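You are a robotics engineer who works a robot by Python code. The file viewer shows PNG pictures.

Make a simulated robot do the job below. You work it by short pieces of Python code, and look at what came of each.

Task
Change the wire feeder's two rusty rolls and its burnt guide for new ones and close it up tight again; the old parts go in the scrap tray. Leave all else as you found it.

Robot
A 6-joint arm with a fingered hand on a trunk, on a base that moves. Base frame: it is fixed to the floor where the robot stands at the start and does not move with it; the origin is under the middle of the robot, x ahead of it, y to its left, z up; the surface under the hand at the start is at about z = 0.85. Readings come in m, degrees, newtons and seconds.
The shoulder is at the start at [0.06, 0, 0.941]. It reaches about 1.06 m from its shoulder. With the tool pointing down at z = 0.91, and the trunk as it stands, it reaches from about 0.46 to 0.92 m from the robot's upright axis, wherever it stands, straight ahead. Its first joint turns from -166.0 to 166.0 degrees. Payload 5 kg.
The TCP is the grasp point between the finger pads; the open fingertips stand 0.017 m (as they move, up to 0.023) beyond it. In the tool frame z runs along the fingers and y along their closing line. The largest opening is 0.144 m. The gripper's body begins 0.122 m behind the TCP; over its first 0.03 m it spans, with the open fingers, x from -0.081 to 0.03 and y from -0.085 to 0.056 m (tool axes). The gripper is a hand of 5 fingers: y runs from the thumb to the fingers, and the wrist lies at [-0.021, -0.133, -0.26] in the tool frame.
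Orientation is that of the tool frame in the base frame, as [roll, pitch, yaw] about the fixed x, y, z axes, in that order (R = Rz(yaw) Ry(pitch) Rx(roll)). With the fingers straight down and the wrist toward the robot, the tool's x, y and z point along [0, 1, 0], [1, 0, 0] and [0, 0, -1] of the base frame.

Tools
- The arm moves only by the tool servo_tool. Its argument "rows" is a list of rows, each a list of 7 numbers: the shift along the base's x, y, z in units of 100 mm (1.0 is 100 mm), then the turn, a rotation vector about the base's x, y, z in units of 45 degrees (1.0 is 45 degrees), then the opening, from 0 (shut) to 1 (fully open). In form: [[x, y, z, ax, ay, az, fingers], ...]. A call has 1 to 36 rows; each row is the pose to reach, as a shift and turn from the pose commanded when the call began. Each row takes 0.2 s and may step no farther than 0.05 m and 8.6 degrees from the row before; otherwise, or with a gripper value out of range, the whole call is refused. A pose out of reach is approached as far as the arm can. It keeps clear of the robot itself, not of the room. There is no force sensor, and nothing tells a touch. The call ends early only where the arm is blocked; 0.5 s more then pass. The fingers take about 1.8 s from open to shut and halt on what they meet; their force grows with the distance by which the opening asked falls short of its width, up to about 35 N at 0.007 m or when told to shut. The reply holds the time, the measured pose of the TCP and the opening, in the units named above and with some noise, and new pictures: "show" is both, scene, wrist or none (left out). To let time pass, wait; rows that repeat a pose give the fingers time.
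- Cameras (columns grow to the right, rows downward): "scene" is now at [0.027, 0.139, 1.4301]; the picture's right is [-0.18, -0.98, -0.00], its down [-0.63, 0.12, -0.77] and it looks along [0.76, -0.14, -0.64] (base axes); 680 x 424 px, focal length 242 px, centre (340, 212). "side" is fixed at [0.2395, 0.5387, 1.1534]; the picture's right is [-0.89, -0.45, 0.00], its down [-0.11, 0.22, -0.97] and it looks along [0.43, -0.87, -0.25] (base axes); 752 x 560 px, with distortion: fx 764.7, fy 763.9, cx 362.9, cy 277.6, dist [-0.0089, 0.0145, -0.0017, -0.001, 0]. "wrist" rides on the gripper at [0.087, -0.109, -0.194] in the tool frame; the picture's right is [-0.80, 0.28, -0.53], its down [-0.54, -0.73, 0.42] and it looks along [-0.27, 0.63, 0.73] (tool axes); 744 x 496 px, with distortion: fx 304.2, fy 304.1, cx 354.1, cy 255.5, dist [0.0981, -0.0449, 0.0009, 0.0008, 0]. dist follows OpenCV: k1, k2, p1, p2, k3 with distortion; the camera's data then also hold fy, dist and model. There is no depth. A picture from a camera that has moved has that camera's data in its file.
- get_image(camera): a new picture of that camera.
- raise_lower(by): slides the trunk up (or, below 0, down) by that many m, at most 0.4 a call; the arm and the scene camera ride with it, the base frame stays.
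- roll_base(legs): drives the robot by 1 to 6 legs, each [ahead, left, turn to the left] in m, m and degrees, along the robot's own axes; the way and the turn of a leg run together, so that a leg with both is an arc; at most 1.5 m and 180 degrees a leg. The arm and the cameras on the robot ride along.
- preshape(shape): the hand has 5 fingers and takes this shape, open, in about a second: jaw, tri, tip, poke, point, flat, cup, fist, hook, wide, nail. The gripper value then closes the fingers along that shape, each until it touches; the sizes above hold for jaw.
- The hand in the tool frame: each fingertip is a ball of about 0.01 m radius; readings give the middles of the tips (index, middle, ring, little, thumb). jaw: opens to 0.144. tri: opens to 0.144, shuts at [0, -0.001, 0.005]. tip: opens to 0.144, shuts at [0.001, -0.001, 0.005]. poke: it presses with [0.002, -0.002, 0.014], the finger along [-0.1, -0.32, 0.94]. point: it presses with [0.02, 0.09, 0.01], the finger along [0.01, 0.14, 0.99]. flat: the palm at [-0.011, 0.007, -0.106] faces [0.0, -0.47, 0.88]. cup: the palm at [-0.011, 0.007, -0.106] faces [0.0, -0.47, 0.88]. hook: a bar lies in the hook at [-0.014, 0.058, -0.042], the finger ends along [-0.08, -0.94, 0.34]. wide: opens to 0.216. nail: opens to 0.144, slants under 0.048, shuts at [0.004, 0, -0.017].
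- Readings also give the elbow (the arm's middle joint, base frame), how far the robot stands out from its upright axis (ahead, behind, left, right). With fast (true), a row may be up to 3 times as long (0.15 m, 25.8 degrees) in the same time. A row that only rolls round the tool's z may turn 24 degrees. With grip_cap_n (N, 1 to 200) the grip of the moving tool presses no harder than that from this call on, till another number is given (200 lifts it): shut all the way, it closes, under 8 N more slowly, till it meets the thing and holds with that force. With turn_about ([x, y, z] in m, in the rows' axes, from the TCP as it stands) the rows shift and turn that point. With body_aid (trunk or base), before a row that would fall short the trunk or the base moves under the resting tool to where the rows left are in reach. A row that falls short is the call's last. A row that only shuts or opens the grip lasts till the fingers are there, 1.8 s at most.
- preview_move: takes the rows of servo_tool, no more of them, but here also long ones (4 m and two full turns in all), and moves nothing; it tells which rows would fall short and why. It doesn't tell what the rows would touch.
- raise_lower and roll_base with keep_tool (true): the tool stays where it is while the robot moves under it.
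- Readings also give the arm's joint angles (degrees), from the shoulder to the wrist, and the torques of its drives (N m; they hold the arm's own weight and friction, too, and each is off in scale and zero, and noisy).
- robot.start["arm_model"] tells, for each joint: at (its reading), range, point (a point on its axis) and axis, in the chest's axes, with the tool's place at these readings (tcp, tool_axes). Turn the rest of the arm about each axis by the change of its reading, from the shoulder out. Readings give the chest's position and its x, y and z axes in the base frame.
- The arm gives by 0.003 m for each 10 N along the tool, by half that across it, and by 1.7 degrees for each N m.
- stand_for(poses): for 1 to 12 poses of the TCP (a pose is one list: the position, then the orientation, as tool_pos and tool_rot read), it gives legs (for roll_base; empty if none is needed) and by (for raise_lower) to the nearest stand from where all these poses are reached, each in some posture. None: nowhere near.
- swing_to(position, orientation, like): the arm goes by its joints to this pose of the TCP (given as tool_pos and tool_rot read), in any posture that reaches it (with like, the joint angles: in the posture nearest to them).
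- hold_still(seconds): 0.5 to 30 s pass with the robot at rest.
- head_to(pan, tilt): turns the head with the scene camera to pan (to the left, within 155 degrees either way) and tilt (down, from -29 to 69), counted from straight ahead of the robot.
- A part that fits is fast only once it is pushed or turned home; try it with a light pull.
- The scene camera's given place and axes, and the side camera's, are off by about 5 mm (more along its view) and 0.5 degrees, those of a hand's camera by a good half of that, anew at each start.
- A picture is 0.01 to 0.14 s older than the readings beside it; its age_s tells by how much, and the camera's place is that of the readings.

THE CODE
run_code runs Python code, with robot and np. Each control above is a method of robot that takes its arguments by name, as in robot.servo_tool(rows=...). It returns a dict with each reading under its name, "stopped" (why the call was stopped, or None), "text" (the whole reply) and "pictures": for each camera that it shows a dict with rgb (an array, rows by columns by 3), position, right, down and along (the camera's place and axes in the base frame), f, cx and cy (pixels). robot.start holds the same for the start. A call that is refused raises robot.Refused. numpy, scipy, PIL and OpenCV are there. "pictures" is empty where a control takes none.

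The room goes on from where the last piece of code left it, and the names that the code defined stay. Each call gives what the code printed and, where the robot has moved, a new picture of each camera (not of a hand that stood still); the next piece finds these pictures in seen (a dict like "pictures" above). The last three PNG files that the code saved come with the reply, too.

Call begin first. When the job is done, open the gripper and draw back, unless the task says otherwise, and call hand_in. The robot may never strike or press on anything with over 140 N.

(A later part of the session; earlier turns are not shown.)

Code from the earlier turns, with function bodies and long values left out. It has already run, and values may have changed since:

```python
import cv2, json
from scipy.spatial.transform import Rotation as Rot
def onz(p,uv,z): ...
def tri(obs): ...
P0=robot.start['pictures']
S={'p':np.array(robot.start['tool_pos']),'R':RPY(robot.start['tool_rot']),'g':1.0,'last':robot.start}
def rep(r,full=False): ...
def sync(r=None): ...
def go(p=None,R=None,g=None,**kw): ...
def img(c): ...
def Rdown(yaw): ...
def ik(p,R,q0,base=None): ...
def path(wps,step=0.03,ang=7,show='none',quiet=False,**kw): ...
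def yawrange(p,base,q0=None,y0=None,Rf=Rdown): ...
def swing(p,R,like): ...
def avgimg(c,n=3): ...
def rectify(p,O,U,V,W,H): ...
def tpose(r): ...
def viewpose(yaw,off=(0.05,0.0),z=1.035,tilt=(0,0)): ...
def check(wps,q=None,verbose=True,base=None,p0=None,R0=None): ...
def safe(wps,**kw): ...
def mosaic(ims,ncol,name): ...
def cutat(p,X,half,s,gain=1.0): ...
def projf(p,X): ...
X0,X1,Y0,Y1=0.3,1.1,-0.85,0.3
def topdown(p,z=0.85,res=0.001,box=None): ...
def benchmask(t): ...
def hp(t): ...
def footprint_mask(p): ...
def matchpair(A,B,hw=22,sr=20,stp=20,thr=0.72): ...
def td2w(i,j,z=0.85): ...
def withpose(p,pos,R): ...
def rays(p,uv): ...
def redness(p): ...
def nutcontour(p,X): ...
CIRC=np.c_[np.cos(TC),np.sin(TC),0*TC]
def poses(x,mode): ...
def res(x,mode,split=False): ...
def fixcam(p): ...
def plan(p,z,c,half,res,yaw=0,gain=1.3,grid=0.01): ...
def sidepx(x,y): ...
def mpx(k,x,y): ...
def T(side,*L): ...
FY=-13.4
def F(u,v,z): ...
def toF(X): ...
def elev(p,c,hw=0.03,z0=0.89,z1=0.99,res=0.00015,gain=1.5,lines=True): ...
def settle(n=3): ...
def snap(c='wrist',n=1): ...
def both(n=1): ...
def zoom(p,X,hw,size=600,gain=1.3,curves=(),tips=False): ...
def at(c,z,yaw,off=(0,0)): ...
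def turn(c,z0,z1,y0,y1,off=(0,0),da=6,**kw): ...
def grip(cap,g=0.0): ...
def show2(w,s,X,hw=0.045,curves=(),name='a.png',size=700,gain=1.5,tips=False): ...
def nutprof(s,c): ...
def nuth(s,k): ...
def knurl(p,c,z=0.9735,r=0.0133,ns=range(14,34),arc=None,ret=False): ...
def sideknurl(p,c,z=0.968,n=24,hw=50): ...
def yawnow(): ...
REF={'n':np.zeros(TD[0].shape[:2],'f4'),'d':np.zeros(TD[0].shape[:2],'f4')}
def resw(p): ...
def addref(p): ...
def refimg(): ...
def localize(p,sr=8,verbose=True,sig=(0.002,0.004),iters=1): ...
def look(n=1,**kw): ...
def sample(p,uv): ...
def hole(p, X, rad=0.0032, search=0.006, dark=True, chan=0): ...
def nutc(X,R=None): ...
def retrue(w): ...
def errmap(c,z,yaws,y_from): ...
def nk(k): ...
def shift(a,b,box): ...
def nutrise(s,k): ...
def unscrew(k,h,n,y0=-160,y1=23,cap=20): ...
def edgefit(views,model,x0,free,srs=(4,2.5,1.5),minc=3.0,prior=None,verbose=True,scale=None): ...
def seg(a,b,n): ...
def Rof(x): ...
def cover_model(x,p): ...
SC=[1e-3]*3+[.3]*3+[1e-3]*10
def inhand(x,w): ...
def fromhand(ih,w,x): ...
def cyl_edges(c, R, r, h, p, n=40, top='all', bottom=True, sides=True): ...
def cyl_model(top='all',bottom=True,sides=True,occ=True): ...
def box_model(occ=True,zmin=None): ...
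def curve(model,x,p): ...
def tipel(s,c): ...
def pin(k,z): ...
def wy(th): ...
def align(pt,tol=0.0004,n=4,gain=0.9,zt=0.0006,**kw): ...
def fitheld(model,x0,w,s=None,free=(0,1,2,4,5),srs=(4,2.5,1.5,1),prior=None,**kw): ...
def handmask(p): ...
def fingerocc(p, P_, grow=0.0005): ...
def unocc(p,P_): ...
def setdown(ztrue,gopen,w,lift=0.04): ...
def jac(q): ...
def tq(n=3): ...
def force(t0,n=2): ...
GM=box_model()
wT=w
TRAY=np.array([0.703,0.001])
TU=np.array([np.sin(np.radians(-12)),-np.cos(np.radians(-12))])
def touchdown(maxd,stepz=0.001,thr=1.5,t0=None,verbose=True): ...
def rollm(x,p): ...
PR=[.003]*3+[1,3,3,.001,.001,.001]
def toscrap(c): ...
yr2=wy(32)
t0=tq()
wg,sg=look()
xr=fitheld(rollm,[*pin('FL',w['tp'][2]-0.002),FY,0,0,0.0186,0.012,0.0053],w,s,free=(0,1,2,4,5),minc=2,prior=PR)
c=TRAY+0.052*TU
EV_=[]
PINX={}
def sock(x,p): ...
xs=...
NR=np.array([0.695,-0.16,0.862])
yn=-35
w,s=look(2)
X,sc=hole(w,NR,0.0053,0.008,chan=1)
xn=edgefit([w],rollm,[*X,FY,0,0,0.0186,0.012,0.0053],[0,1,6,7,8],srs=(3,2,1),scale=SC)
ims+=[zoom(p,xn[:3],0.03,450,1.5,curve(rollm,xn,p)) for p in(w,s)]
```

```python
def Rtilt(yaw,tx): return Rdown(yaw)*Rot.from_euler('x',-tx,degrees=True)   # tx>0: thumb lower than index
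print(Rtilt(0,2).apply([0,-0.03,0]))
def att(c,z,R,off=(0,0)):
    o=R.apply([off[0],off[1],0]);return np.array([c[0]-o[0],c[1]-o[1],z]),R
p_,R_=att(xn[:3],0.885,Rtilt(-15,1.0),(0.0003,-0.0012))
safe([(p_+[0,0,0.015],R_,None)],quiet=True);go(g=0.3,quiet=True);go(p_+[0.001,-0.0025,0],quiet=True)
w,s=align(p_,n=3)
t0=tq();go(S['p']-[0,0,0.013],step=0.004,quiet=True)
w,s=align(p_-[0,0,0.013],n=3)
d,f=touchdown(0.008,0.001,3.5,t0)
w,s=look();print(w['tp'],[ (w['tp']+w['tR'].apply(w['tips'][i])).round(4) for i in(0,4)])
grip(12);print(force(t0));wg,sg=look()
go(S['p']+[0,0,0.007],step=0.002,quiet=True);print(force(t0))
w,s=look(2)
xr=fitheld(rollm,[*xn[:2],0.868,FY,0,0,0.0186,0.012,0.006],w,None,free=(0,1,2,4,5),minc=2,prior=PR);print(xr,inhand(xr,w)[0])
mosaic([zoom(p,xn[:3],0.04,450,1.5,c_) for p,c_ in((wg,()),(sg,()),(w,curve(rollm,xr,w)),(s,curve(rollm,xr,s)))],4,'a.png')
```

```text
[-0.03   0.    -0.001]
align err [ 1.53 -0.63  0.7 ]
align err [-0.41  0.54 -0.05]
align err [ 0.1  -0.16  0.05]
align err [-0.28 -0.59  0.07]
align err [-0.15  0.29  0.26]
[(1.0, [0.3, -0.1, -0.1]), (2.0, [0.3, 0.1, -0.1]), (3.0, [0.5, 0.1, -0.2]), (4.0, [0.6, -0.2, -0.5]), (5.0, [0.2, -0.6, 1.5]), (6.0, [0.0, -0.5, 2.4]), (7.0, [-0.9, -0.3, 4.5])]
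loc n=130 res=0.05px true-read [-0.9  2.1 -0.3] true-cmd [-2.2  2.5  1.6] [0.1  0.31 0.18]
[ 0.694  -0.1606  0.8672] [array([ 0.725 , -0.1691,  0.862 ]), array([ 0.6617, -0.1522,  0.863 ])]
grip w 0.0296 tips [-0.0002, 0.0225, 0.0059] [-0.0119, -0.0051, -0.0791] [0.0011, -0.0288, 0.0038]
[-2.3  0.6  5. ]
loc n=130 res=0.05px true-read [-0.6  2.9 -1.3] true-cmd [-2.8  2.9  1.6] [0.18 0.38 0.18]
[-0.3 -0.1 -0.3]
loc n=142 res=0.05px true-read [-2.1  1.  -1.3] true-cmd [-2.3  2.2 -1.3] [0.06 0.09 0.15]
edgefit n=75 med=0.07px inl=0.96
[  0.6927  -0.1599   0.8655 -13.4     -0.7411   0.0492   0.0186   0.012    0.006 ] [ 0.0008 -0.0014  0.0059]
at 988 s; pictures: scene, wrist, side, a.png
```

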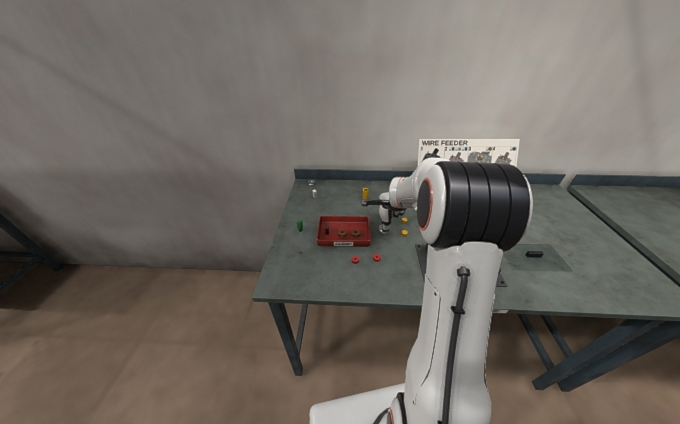

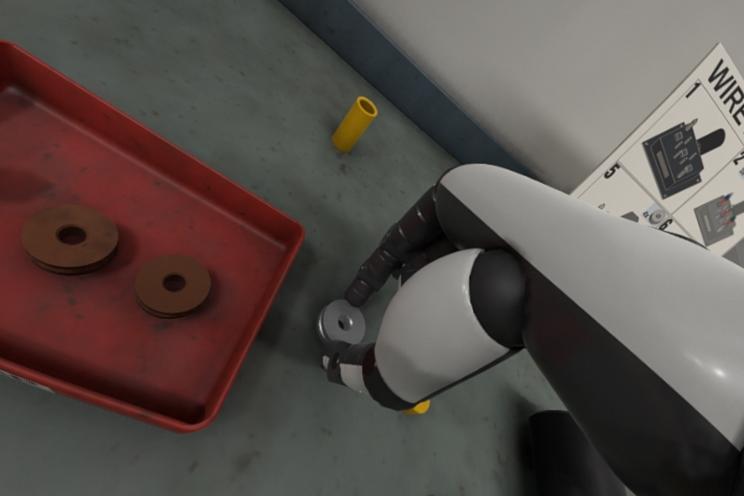

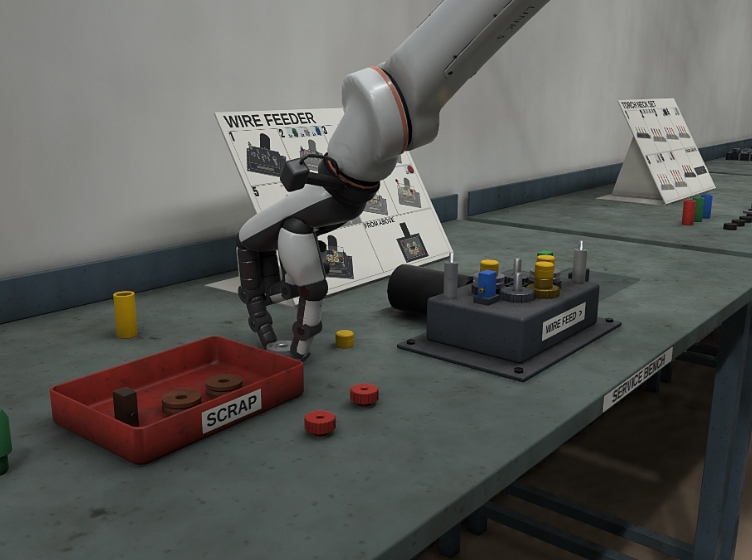

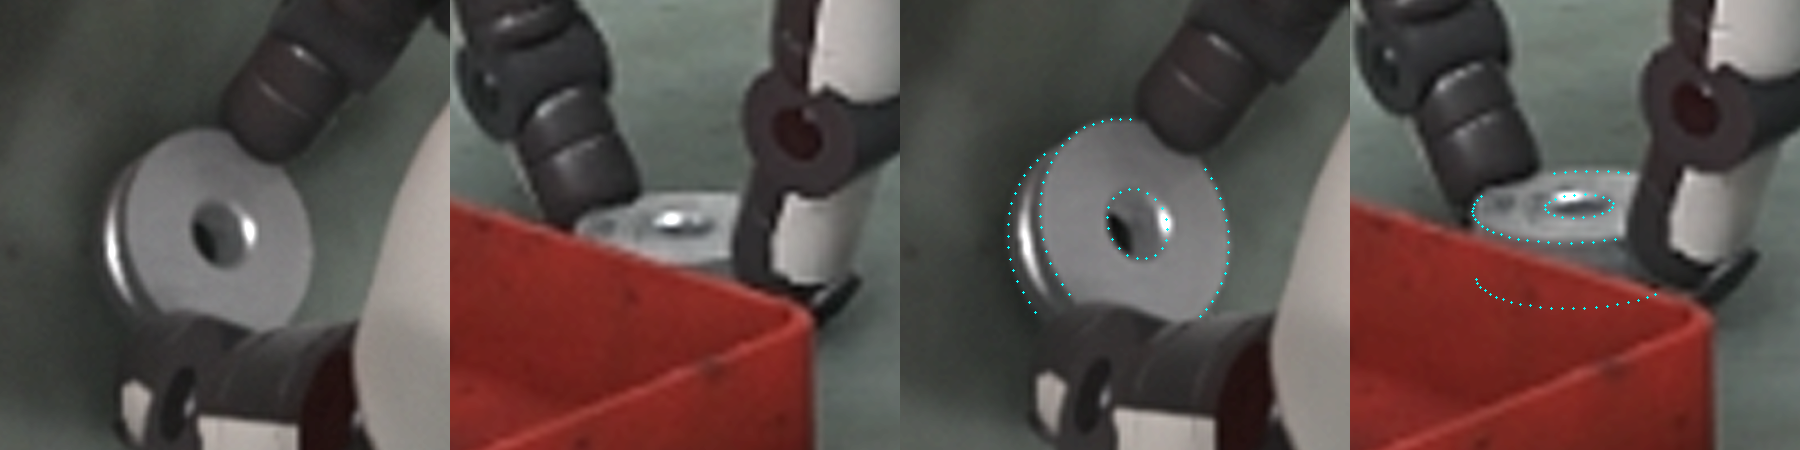

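```python
ihr=inhand(xr,w)
def track(model,ih,x,free=(0,1,2,4,5),useside=True,n=1,prior=PR,verbose=True,**kw):
    w,s=look(n,verbose=False)
    x=edgefit([w]+([s] if useside else []),model,fromhand(ih,w,x),free,srs=(3,2,1.2),scale=SC,prior=prior,minc=2,verbose=False,**kw);ih=inhand(x,w)
    if verbose:print('obj',x[:6].round(4),'inhand',(ih[0]*1e3).round(2),'w',w['w'])
    return w,s,x,ih
go(S['p']+[0,0,0.003],quiet=True)
for i in range(3):
    robot.hold_still(seconds=5)
    R0=S['R'];path([(S['p'],Rot.from_euler('z',-12,degrees=True)*R0,None),(S['p'],R0,None)],ang=4,quiet=True)
    w,s,xr,ihr=track(rollm,ihr,xr,useside=False)
```

```text
obj [  0.6933  -0.1594   0.869  -13.4675  -1.1082   0.5285] inhand [ 0.87 -1.04  6.35] w 0.0293
obj [  0.6932  -0.1598   0.8689 -13.5648  -1.03     0.4622] inhand [ 0.59 -1.02  6.45] w 0.0293
obj [  0.6926  -0.16     0.869  -13.488   -1.3441   1.2815] inhand [ 0.68 -1.07  6.54] w 0.0293
at 1010 s; pictures: scene, wrist, side
```

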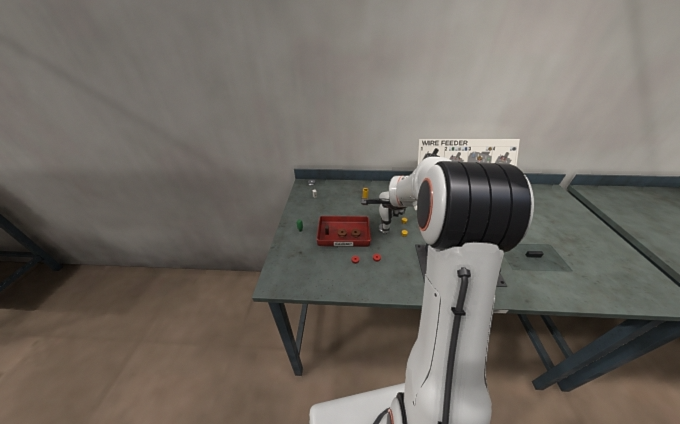

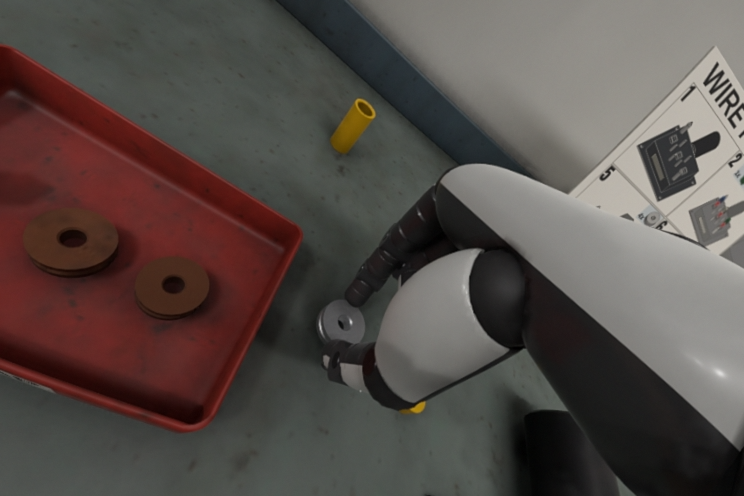

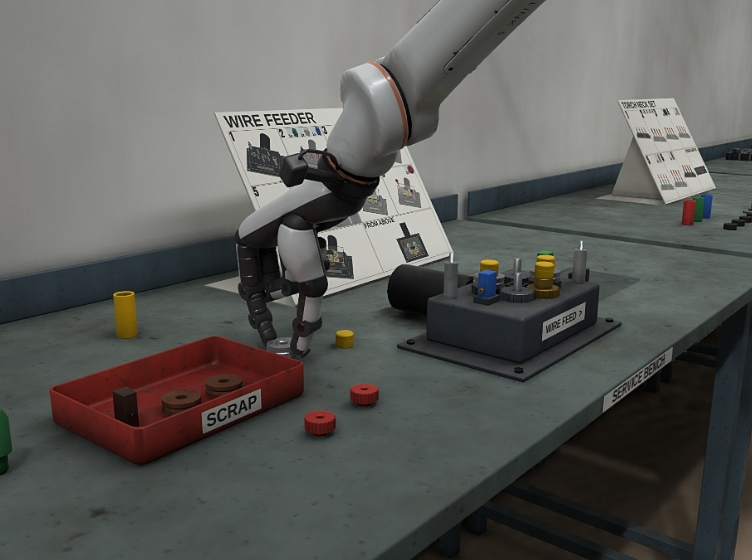

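```python
def objalign(model,ih,x,target,h,tol=0.0003,n=4,level=True,yaw=None,**kw):
    # brings the centre of the held part's underside (h below its top) to target
    for i in range(n):
        w,s,x,ih=track(model,ih,x,**kw);Rx=Rof(x);b=x[:3]-h*Rx[:,2];e=np.array(target)-b
        dy=0 if yaw is None else (yaw-x[3]+90)%180-90
        tl=np.hypot(x[4],x[5]);print('   err',(e*1e3).round(2),'tilt %.1f dyaw %.1f'%(tl,dy))
        if np.linalg.norm(e[:2])<tol and abs(e[2])<0.001 and (tl<1.0 or not level) and abs(dy)<0.5:break
        if i==n-1:break
        dR=Rot.from_euler('z',dy,degrees=True)*(Rot.from_rotvec([-x[4],-x[5],0],degrees=True) if level and tl>=1.0 else Rot.identity())
        ptrue=b+dR.apply(w['tp']-b)+e*0.9
        go(S['p']+ptrue-w['tp'],dR*S['R'],quiet=True,step=0.005)
    return w,s,x,ih
R_=Rtilt(yr2,1.0);p_,_=att(pin('FL',0),0.9665,R_,ihr[0][:2])
safe([(np.r_[S['p'][:2],0.93],None,None),(np.r_[S['p'][:2],1.0]-[0.03,0.02,0],None,None),(np.r_[p_[:2],1.0]+[0.001,-0.001,0],R_,None),(p_+[0.001,-0.001,0],None,None)],step=0.02,ang=6,quiet=True)
w,s,xr,ihr=objalign(rollm,ihr,xr,pin('FL',0.9465),0.012,n=3)
show2(w,s,xr[:3]-[0,0,.01],0.035,curve(rollm,xr,w)+[pin('FL',0.942)+CIRC[::3]*0.0035],size=600)
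```

```text
obj [  0.4681  -0.3198   0.9606 -69.8508   0.091    0.9025] inhand [ 0.9  -1.37  6.2 ] w 0.0291
   err [ 0.2   0.17 -2.13] tilt 0.9 dyaw 0.0
obj [  0.4671  -0.32     0.9582 -69.823    0.0874   0.6448] inhand [ 0.07 -1.    7.1 ] w 0.0285
   err [1.15 0.37 0.26] tilt 0.7 dyaw 0.0
obj [  0.4687  -0.3188   0.9578 -69.8471  -0.1856   1.1329] inhand [ 0.34 -1.02  7.29] w 0.0281
   err [-0.38 -0.82  0.69] tilt 1.1 dyaw 0.0
at 1018 s; pictures: scene, wrist, side, a.png
```

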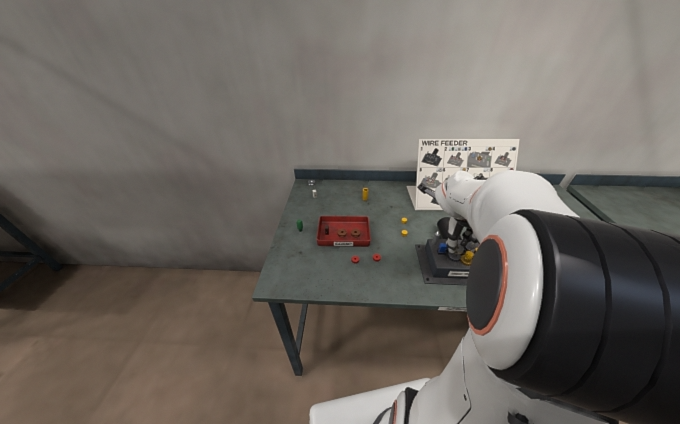

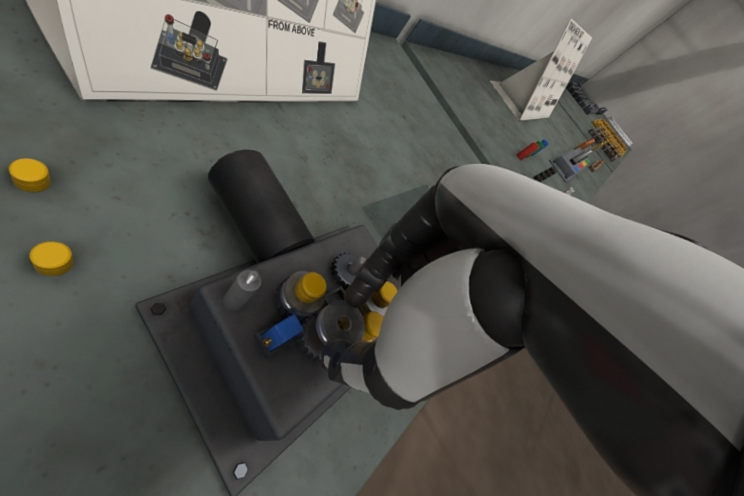

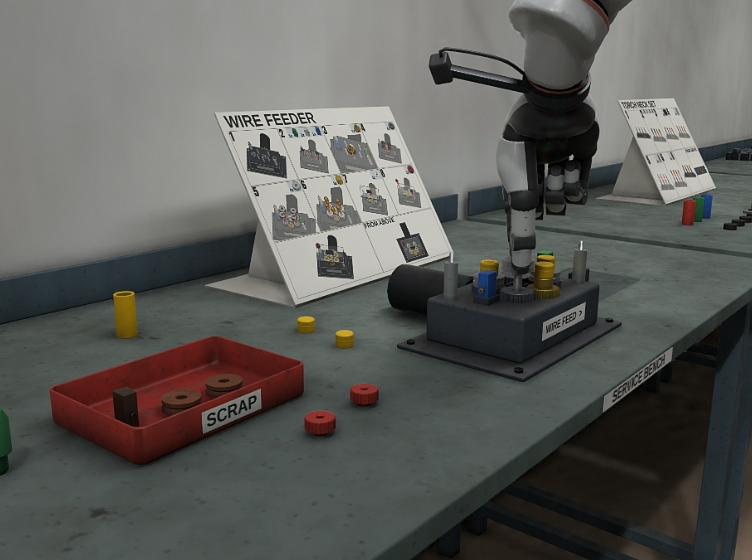

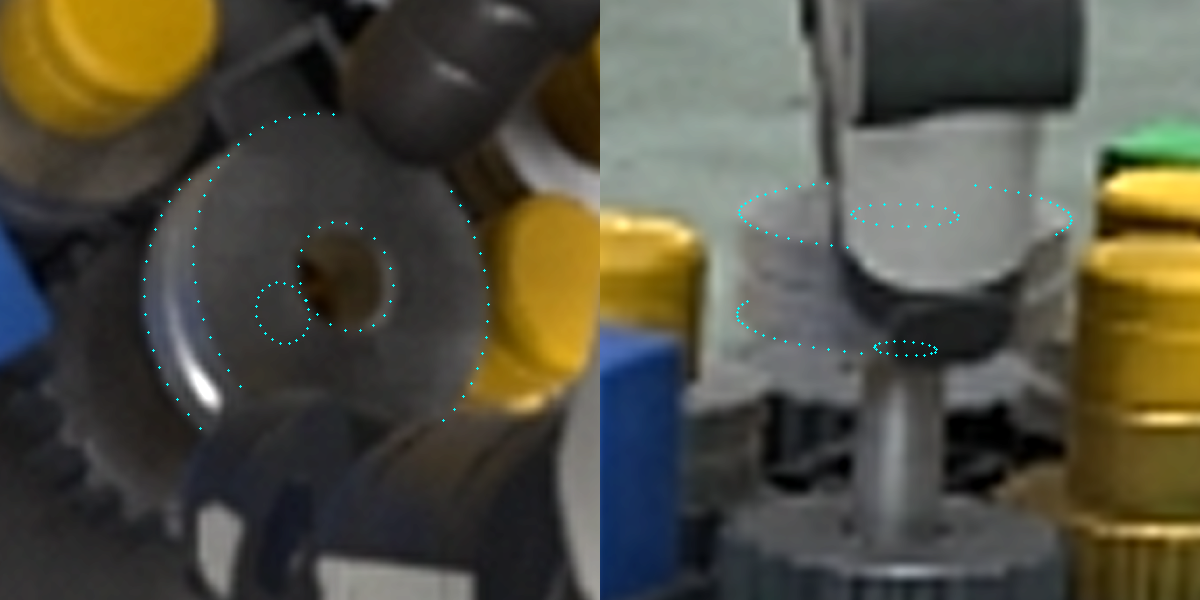

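```python
t0=tq(2)
go(S['p']+[-0.0002,-0.0005,-0.003],step=0.003,quiet=True)
tot=0.003
for dz in(0.002,0.002,0.003,0.004,0.004,0.004,0.002,0.001,0.001,0.001,0.001):
    go(S['p']-[0,0,dz],step=0.004,quiet=True);tot+=dz;f=force(t0,1);print(round(tot*1e3),f,S['last']['grip_width'])
    if f[2]>2.5 or abs(f[:2]).max()>6:break
w,s=look(2)
xr=fitheld(rollm,[*pin('FL',0.9455+0.012-tot),FY,0,0,0.0186,0.012,0.006],w,s,free=(0,1,2,4,5),minc=2,prior=PR);print(toF(xr[:3]),xr[4:6],inhand(xr,w)[0])
show2(w,s,xr[:3],0.035,curve(rollm,xr,w),size=600)
```

```text
5 [ 0.1 -0.4 -0.5] 0.0281
7 [ 0.5 -0.8 -1. ] 0.0281
10 [-0.3 -0.2 -0.5] 0.0281
14 [ 0.6 -0.4 -0.3] 0.0281
18 [-0.4 -0.4 -0.3] 0.0281
22 [-1.  -0.4  0.3] 0.0281
24 [-1.3 -0.6 -0.1] 0.0281
25 [-1.9  0.1  1.2] 0.0281
26 [-0.5 -0.7  0.5] 0.0281
27 [-0.5 -1.   2.1] 0.0282
28 [-1.2 -0.1  3.2] 0.0282
loc n=158 res=0.06px true-read [-0.3  0.5  0.2] true-cmd [-1.4  1.2  2.2] [ 0.03 -0.03  0.12]
edgefit n=127 med=0.14px inl=0.91
[-0.034  -0.0193  0.9321] [0.291  0.4364] [ 0.0002 -0.0009  0.007 ]
at 1029 s; pictures: scene, wrist, side, a.png
```

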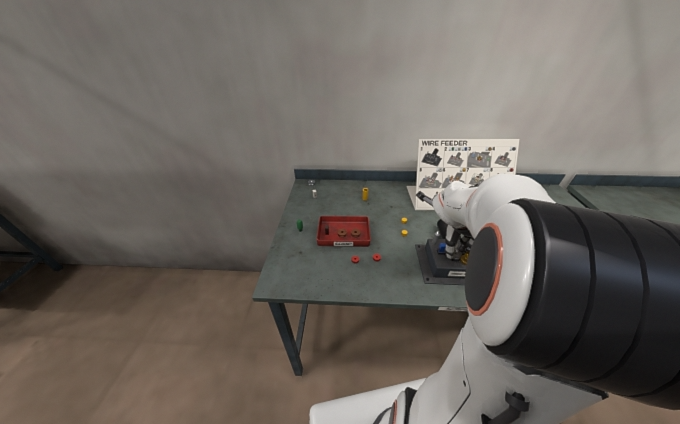

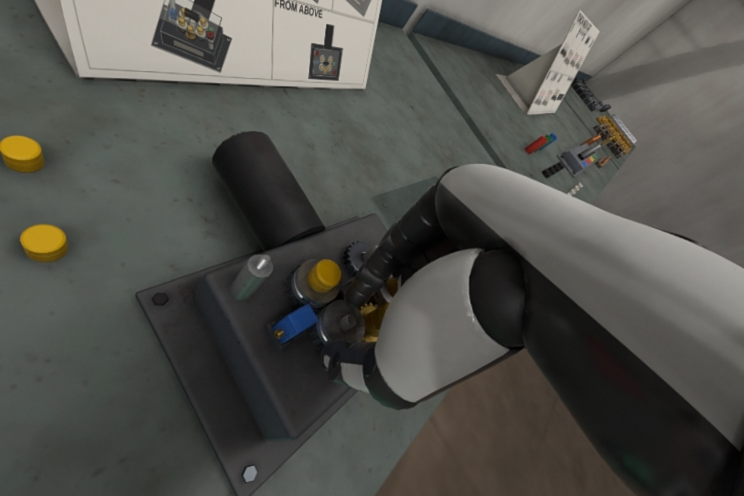

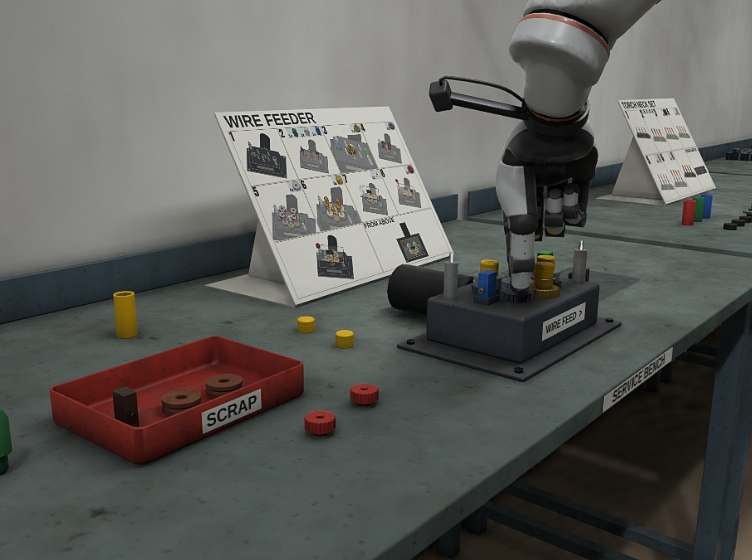

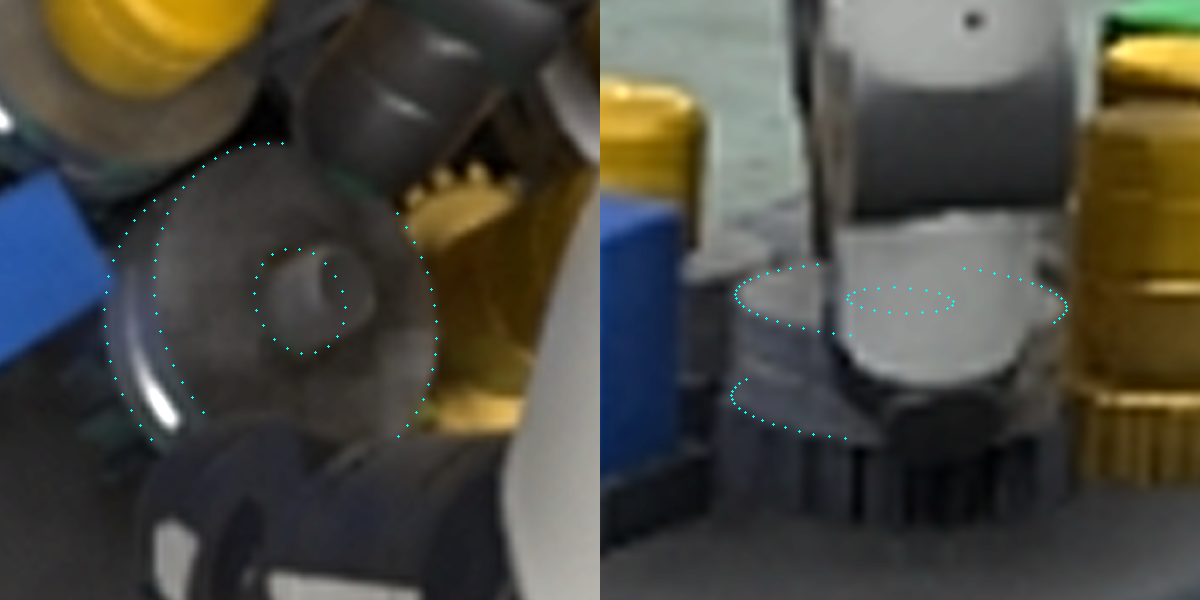

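```python
go(S['p']+[0,0,0.001],quiet=True);go(g=0.29,quiet=True);settle(2);go(S['p']+[0,0,0.03],step=0.005,quiet=True)
safe([(S['p']+[0,0,0.06],None,None),(*at((0.44,-0.40),1.05,-30),None)],quiet=True)
r=robot.head_to(pan=25,tilt=62);H1=r['pictures']['scene']
r=robot.head_to(pan=-10,tilt=69);H2=r['pictures']['scene']
mosaic([cv2.resize(h['rgb'],None,fx=1.45,fy=1.45,interpolation=cv2.INTER_CUBIC) for h in(H1,H2)],2,'a.png')
print(r['stands out'])
for z in(0.87,):
    print(robot.stand_for(poses=[[1.096,0.096,0.868,180,0,90],[1.096,0.096,0.95,180,0,90],[0.97,0.088,0.89,180,0,90]])['text'])
for zc in(1.04,1.11,1.18):
    for yw in(0,):
        q=np.array([0,40,0,60,0,60,-30.]);best=None
        for xx in np.arange(0.8,1.1,0.01):
            q,e=ik((xx,0,0.867),Rdown(yw),q,(0,0,zc,0))
            if e>1e-3 or q[3]<20:break
            best=(round(xx,2),q.round())
        print(zc,best)
```

```text
[0.504, 0.319, 0.319, 0.492]
legs: [[0.3, 0.0, 0.0]]
by: 0.1
1.04 (np.float64(0.95), array([  2.,  70.,   0.,  26., -13.,  56., -17.]))
1.11 (np.float64(0.95), array([  2.,  72.,   0.,  31., -11.,  47., -15.]))
1.18 (np.float64(0.95), array([  2.,  78.,   0.,  29.,  -9.,  41., -13.]))
at 1038 s; pictures: scene, wrist, side, a.png
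```

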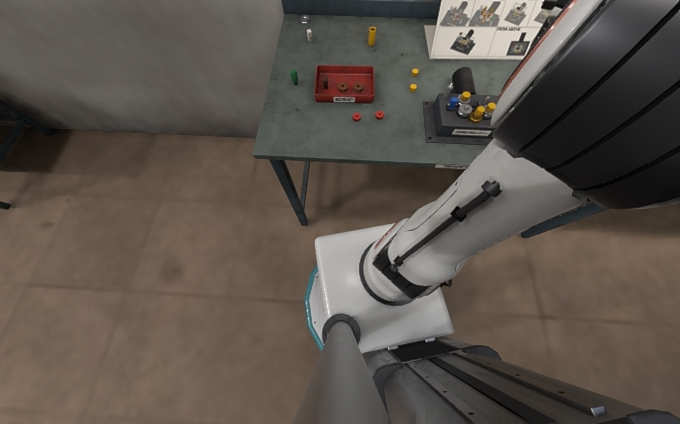

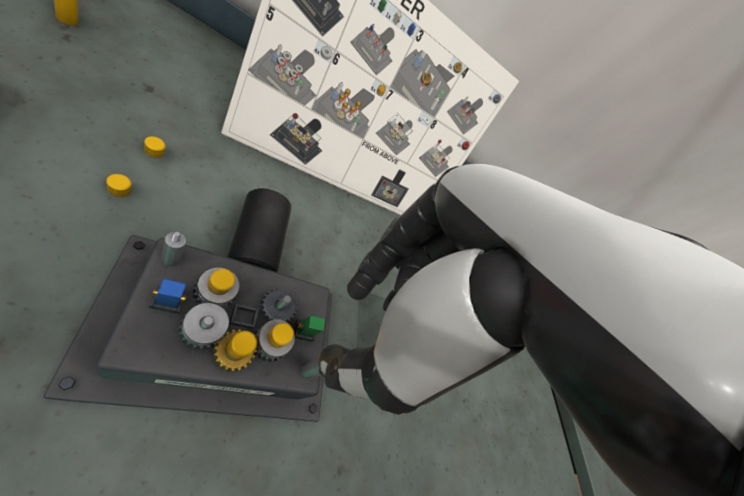

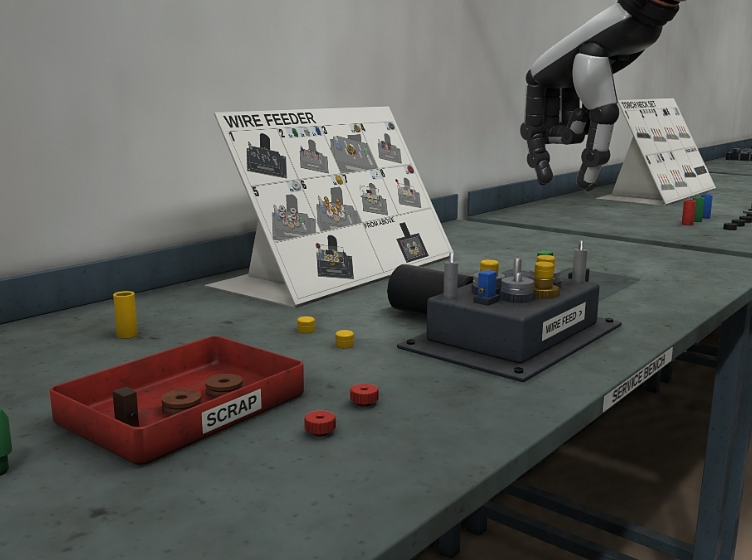

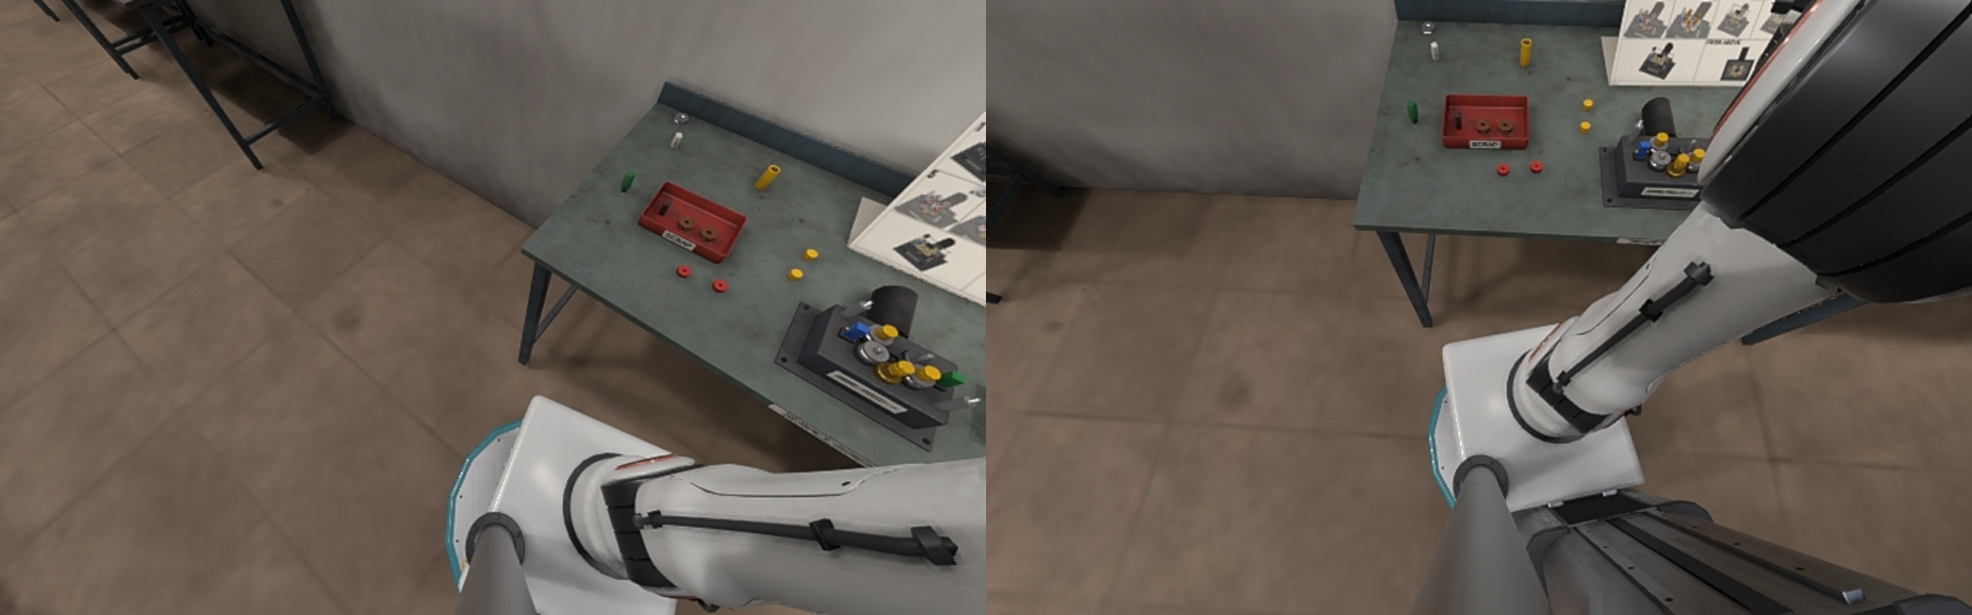

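```python
def hp_(x,y,k):return ((x-986*k+.5)/1.45-.5,(y+.5)/1.45-.5)
print('leg foot',onz(H1,hp_(524,362,0),0),onz(H2,hp_(1427,326,1),0))
print('bench corner',onz(H1,hp_(523,251,0),0.85),onz(H2,hp_(1353,226,1),0.85),'edge',onz(H2,hp_(1620,238,1),0.85),onz(H1,hp_(770,402,0),0.85))
print('crossbar',onz(H2,hp_(1432,238,1),0.18),onz(H2,hp_(1424,295,1),0.18))
for z in(0.87,0.85):
    print(z,'carriage FL',onz(H2,hp_(1443,344,1),z),onz(H1,hp_(535,396,0),z),'front',onz(H2,hp_(1556,324,1),z),'BR',onz(H2,hp_(1643,483,1),z))
print('carriage corner by triangulation',tri([(P0['scene'],(309,406)),(H2,hp_(1443,344,1))]),H2['position'])
for y in (-150,-120):
    check([(*at((0.46,-0.30),1.05,y),None)])
```

```text
leg foot [0.5288 0.278  0.    ] [0.5213 0.2907 0.    ]
bench corner [0.4741 0.3286 0.85  ] [0.4763 0.3379 0.85  ] edge [ 0.3469 -0.2209  0.85  ] [ 0.3485 -0.2146  0.85  ]
crossbar [0.8549 0.2032 0.18  ] [0.5922 0.2692 0.18  ]
0.87 carriage FL [0.1759 0.1811 0.87  ] [0.1714 0.1804 0.87  ] front [ 0.1774 -0.0323  0.87  ] BR [-0.1061 -0.1016  0.87  ]
0.85 carriage FL [0.1816 0.1823 0.85  ] [0.1768 0.1803 0.85  ] front [ 0.1832 -0.038   0.85  ] BR [-0.1094 -0.1095  0.85  ]
carriage corner by triangulation (array([0.073 , 0.1562, 1.2256]), [0.0043, 0.0043]) [-0.0032  0.1451  1.4917]
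ok err 0.0000 jump 16 min [ 23.  -6.   0.  87. -72.  41. -50.] max [ 54.  17.   0. 114.  10. 124.  85.]
ok err 0.0000 jump 16 min [ 21.  -7.   0. 100. -67.  41. -50.] max [ 54.   6.   0. 115.  10.  99.  77.]
at 1038 s; pictures: none, as the robot has not moved
```

```python
robot.head_to(pan=0,tilt=55)
def drive(legs):
    b0=np.array(S['last']['robot x, y, heading']);r=robot.roll_base(legs=legs);print(r['stopped'],r['robot x, y, heading'],r['stands out'])
    S['last']=r;r2=settle(2);sync(r2);rep(r2);return r
r=drive([[0,0,-13],[0,0.117,0],[0.15,0,0]])
w,s=both();w=localize(w,sr=20,sig=(0.01,0.02));
```

```text
None [0.1639, 0.0779, -13.1] [0.504, 0.319, 0.319, 0.492]
t=1042.7 pos=[0.5075, -0.408, 1.0493] rot=[180.0, 0.1, 46.9] w=0.0406 stop=None J=[54.3, -1.7, 0.0, 108.9, 10.2, 47.1, -49.9]
loc n=158 res=0.07px true-read [-1.1 -1.4  1.7] true-cmd [-1.1 -1.4  1.8] [0.15 0.06 0.2 ]
at 1043 s; pictures: scene, wrist, side
```

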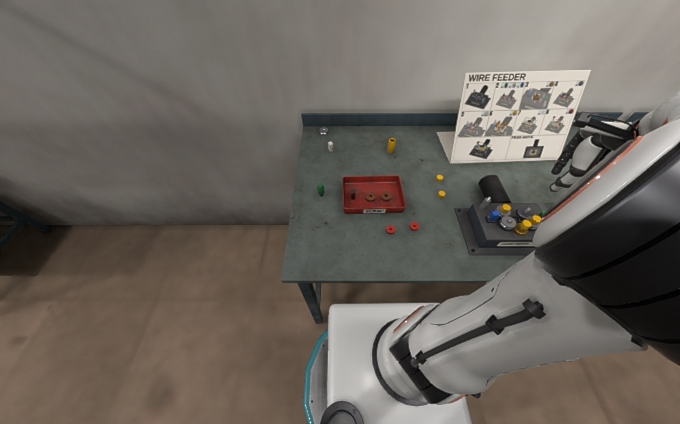

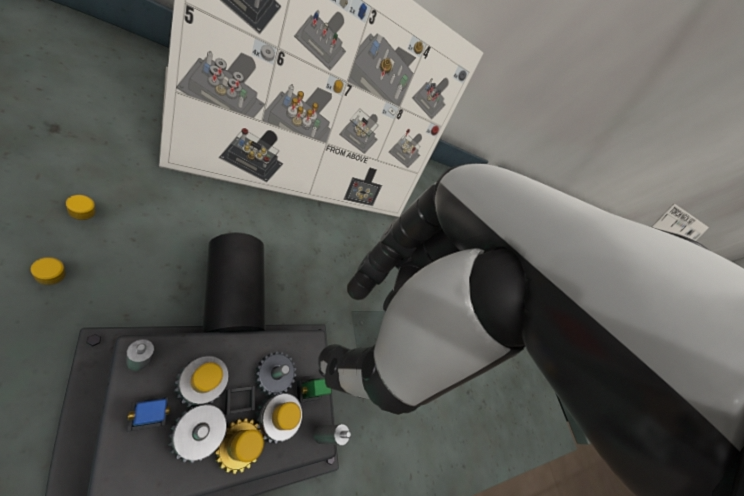

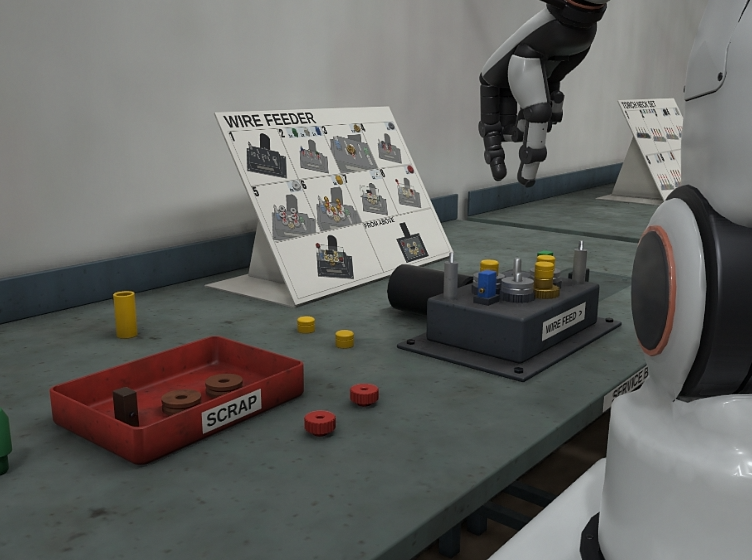

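```python
X1=1.2
for k in REF:REF[k]=np.pad(REF[k],((100,0),(0,0)))
_Y,_X=np.meshgrid(np.arange(Y1,Y0,-.001),np.arange(X1,X0,-.001));print(_X.shape,REF['n'].shape)
if _X.shape!=REF['n'].shape:
    for k in REF:REF[k]=np.pad(REF[k],((0,max(0,_X.shape[0]-REF[k].shape[0])),(0,0)))[:_X.shape[0]]
TD=[topdown(w)]
addref(localize(wT))
S['R']=Rdown(-43.1)*Rot.identity() if False else S['R']
go(S['p']+[0.02,0,0]);print(S['p'])
FV=[]
safe([((0.62,-0.2,1.05),Rdown(-30),None),((0.8,-0.02,1.0),Rdown(-25),None)],quiet=True)
w,s=both(2);w=localize(w,sr=16,sig=(0.005,0.01),iters=2);addref(w);FV.append(w)
for p_,y in(((0.93,-0.02,0.98),-30),((0.96,0.02,0.96),-5)):
    safe([(p_,Rdown(y),None)]);w,s=both(2);w=localize(w,sr=16,sig=(0.005,0.01),iters=2);addref(w);FV.append(w)
mosaic([plan(p,0.85,(1.03,0.09),0.12,0.0004,0) for p in FV],3,'a.png')
```

```text
(900, 1150) (900, 1150)
loc n=281 res=0.07px true-read [-2.3  2.5 -0.1] true-cmd [-2.6  1.8 -0.5] [ 0.16  0.   -0.02]
t=1043.9 pos=[0.5258, -0.4099, 1.0503] rot=[-179.8, 0.1, 47.1] w=0.0406 stop=None J=[51.9, -0.3, 0.0, 107.4, 8.4, 46.3, -46.2]
[ 0.5275 -0.408   1.0493]
loc n=170 res=0.07px true-read [-1.7  3.2 -0.4] true-cmd [-2.9  3.1  1.2] [-0.18 -0.1  -0.03]
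t=1050.5 pos=[0.9298, -0.0199, 0.9815] rot=[-179.5, 0.2, 60.0] w=0.0406 stop=None J=[-9.4, 23.7, 0.0, 86.6, -36.8, 45.1, 29.8]
loc n=99 res=0.10px true-read [-1.9  4.4 -1.7] true-cmd [-2.2  4.4 -0.2] [0.01 0.24 0.04]
t=1052.2 pos=[0.9587, 0.0187, 0.9606] rot=[-179.7, 0.4, 85.3] w=0.0406 stop=None J=[-7.8, 28.2, 0.0, 82.9, -9.2, 37.3, -10.7]
loc n=77 res=0.08px true-read [-1.8  4.7 -0.6] true-cmd [-3.2  3.4  0.3] [-0.11 -0.07  0.26]
at 1053 s; pictures: scene, wrist, side, a.png
```

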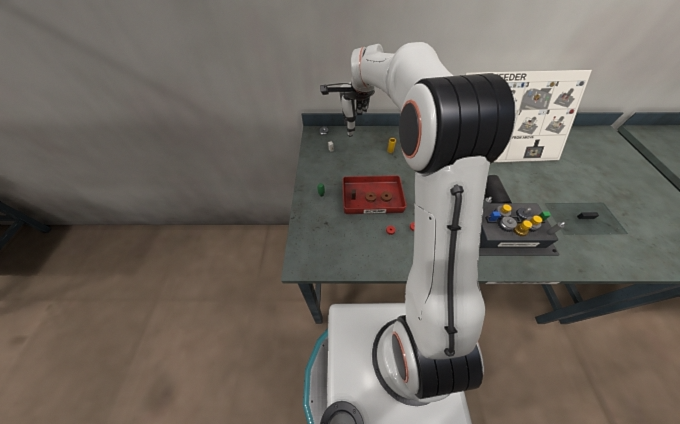

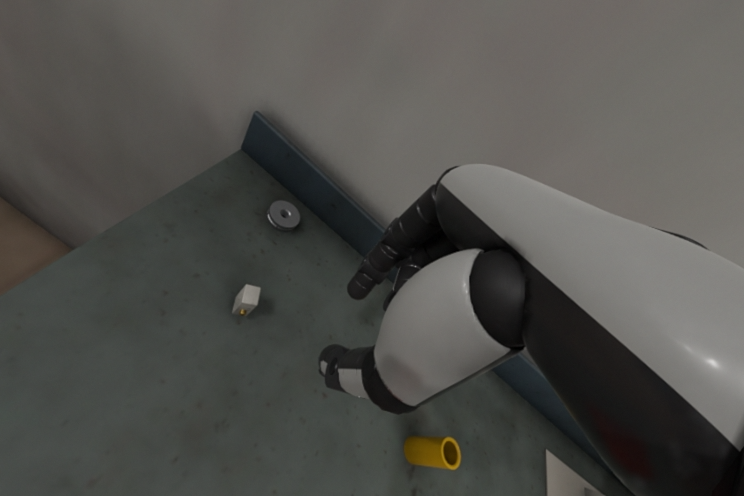

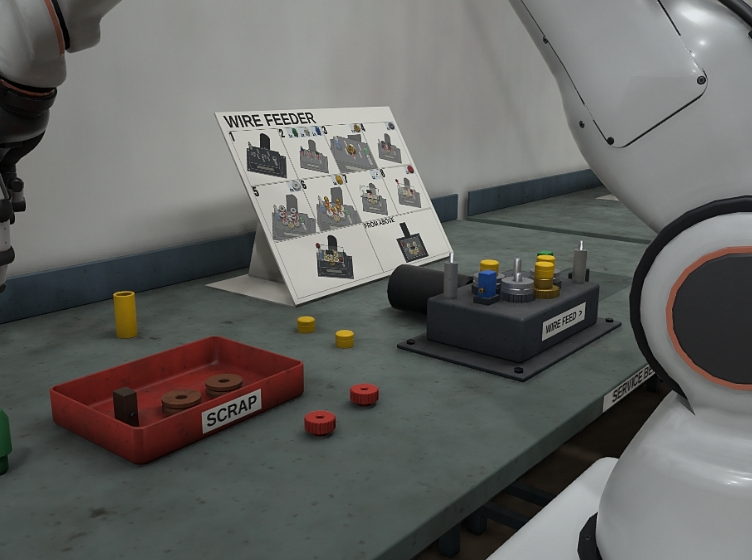

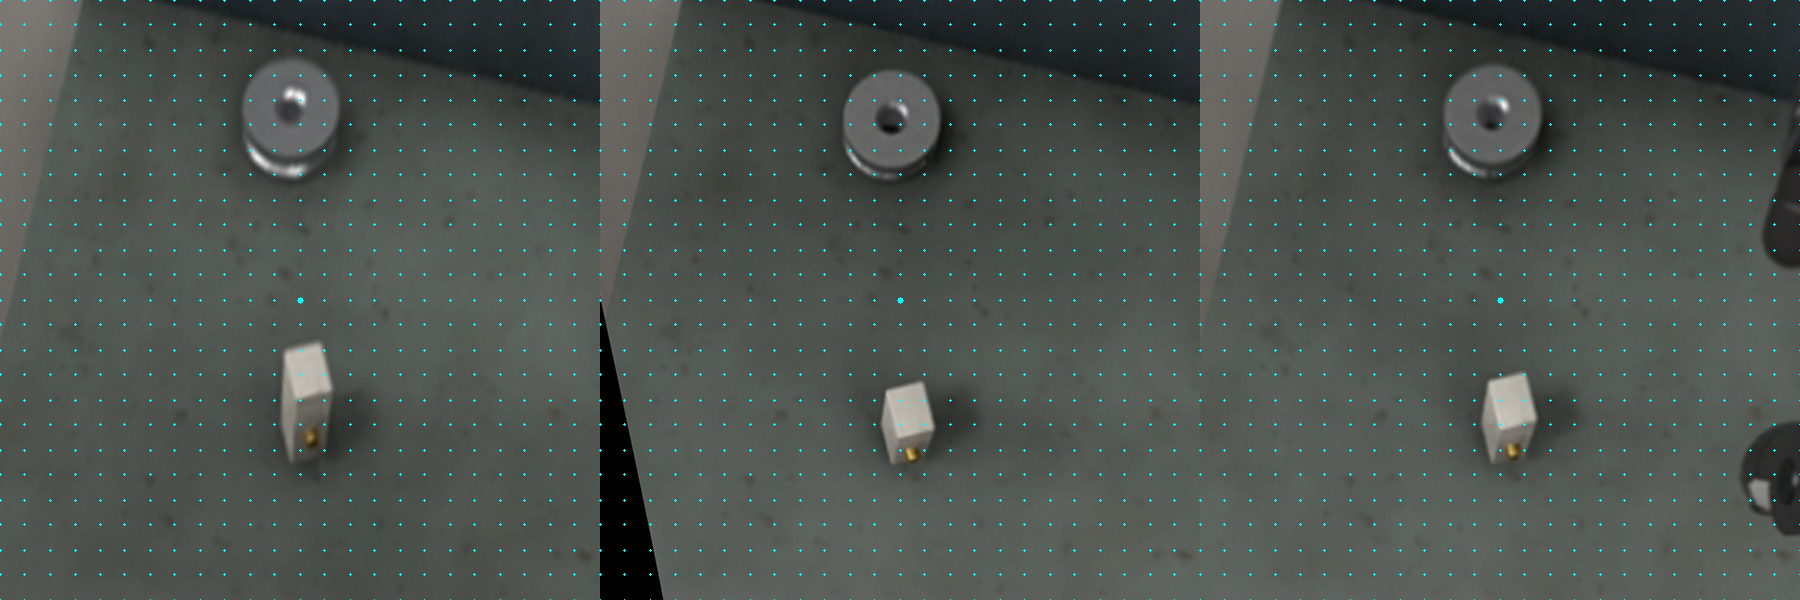

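```python
xf=edgefit(FV,rollm,[1.096,0.094,0.862,FY,0,0,0.0186,0.012,0.006],[0,1,2,6,8],srs=(4,2,1),scale=SC);print(xf)
xw=edgefit(FV,GM,[0.975,0.088,0.886,13+90,0,0,0.0088,0.0068,0.036],[0,1,2,3,6,7],srs=(4,2.5,1.5,1),scale=SC);print(xw)
p=FV[2]
print('strip base',onz(p,(242,149),0.85),onz(p,(362,256),0.85))
for z in(0.89,0.90,0.91):print(z,onz(p,(255,113),z),onz(FV[1],(0,0),z)[:0])
def Rlean(yaw,ty,tx=0): return Rdown(yaw)*Rot.from_euler('y',ty,degrees=True)*Rot.from_euler('x',-tx,degrees=True)
RL=Rlean(-103,30,1.5);print(RL.as_matrix().round(2))
def ballpose(c,z,R): # puts the middle between the two ball centres at (c,z)
    return np.array([c[0],c[1],z])-R.apply([0.0005,-0.0013,0.0048]),R
pl,_=ballpose(xf[:2],0.861,RL)
wp=[((0.93,0.03,0.99),Rlean(-40,10),None),((0.98,0.08,0.99),RL,None),(pl+[-0.03,0,0.07],RL,None),(pl+[0,0,0.03],RL,None),(pl,RL,None)]
check(wp)
mosaic([zoom(p,xw[:3]-[0,0,.018],0.03,450,1.3,curve(GM,xw,p)) for p in FV]+[zoom(FV[2],xf[:3],0.1,450,1.5,curve(rollm,xf,FV[2]))],4,'a.png')
```

```text
edgefit n=270 med=0.11px inl=0.95
[  1.0944   0.094    0.8617 -13.4      0.       0.       0.0186   0.012    0.006 ]
edgefit n=204 med=0.16px inl=0.92
[  0.9739   0.0888   0.8857 105.0141   0.       0.       0.0087   0.0066   0.036 ]
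strip base [1.1581 0.1737 0.85  ] [ 1.1094 -0.0246  0.85  ]
0.89 [1.1801 0.1786 0.89  ] []
0.9 [1.1677 0.1763 0.9   ] []
0.91 [1.1554 0.174  0.91  ] []
[[ 0.84 -0.24  0.48]
 [-0.19 -0.97 -0.14]
 [ 0.5   0.02 -0.87]]
NOT OK err 0.0069 jump 13 min [-29.  20.   0.  12. -79.  36. -11.] max [ -8.  81.   0.  92.  -9. 103. 117.]
at 1053 s; pictures: a.png
```

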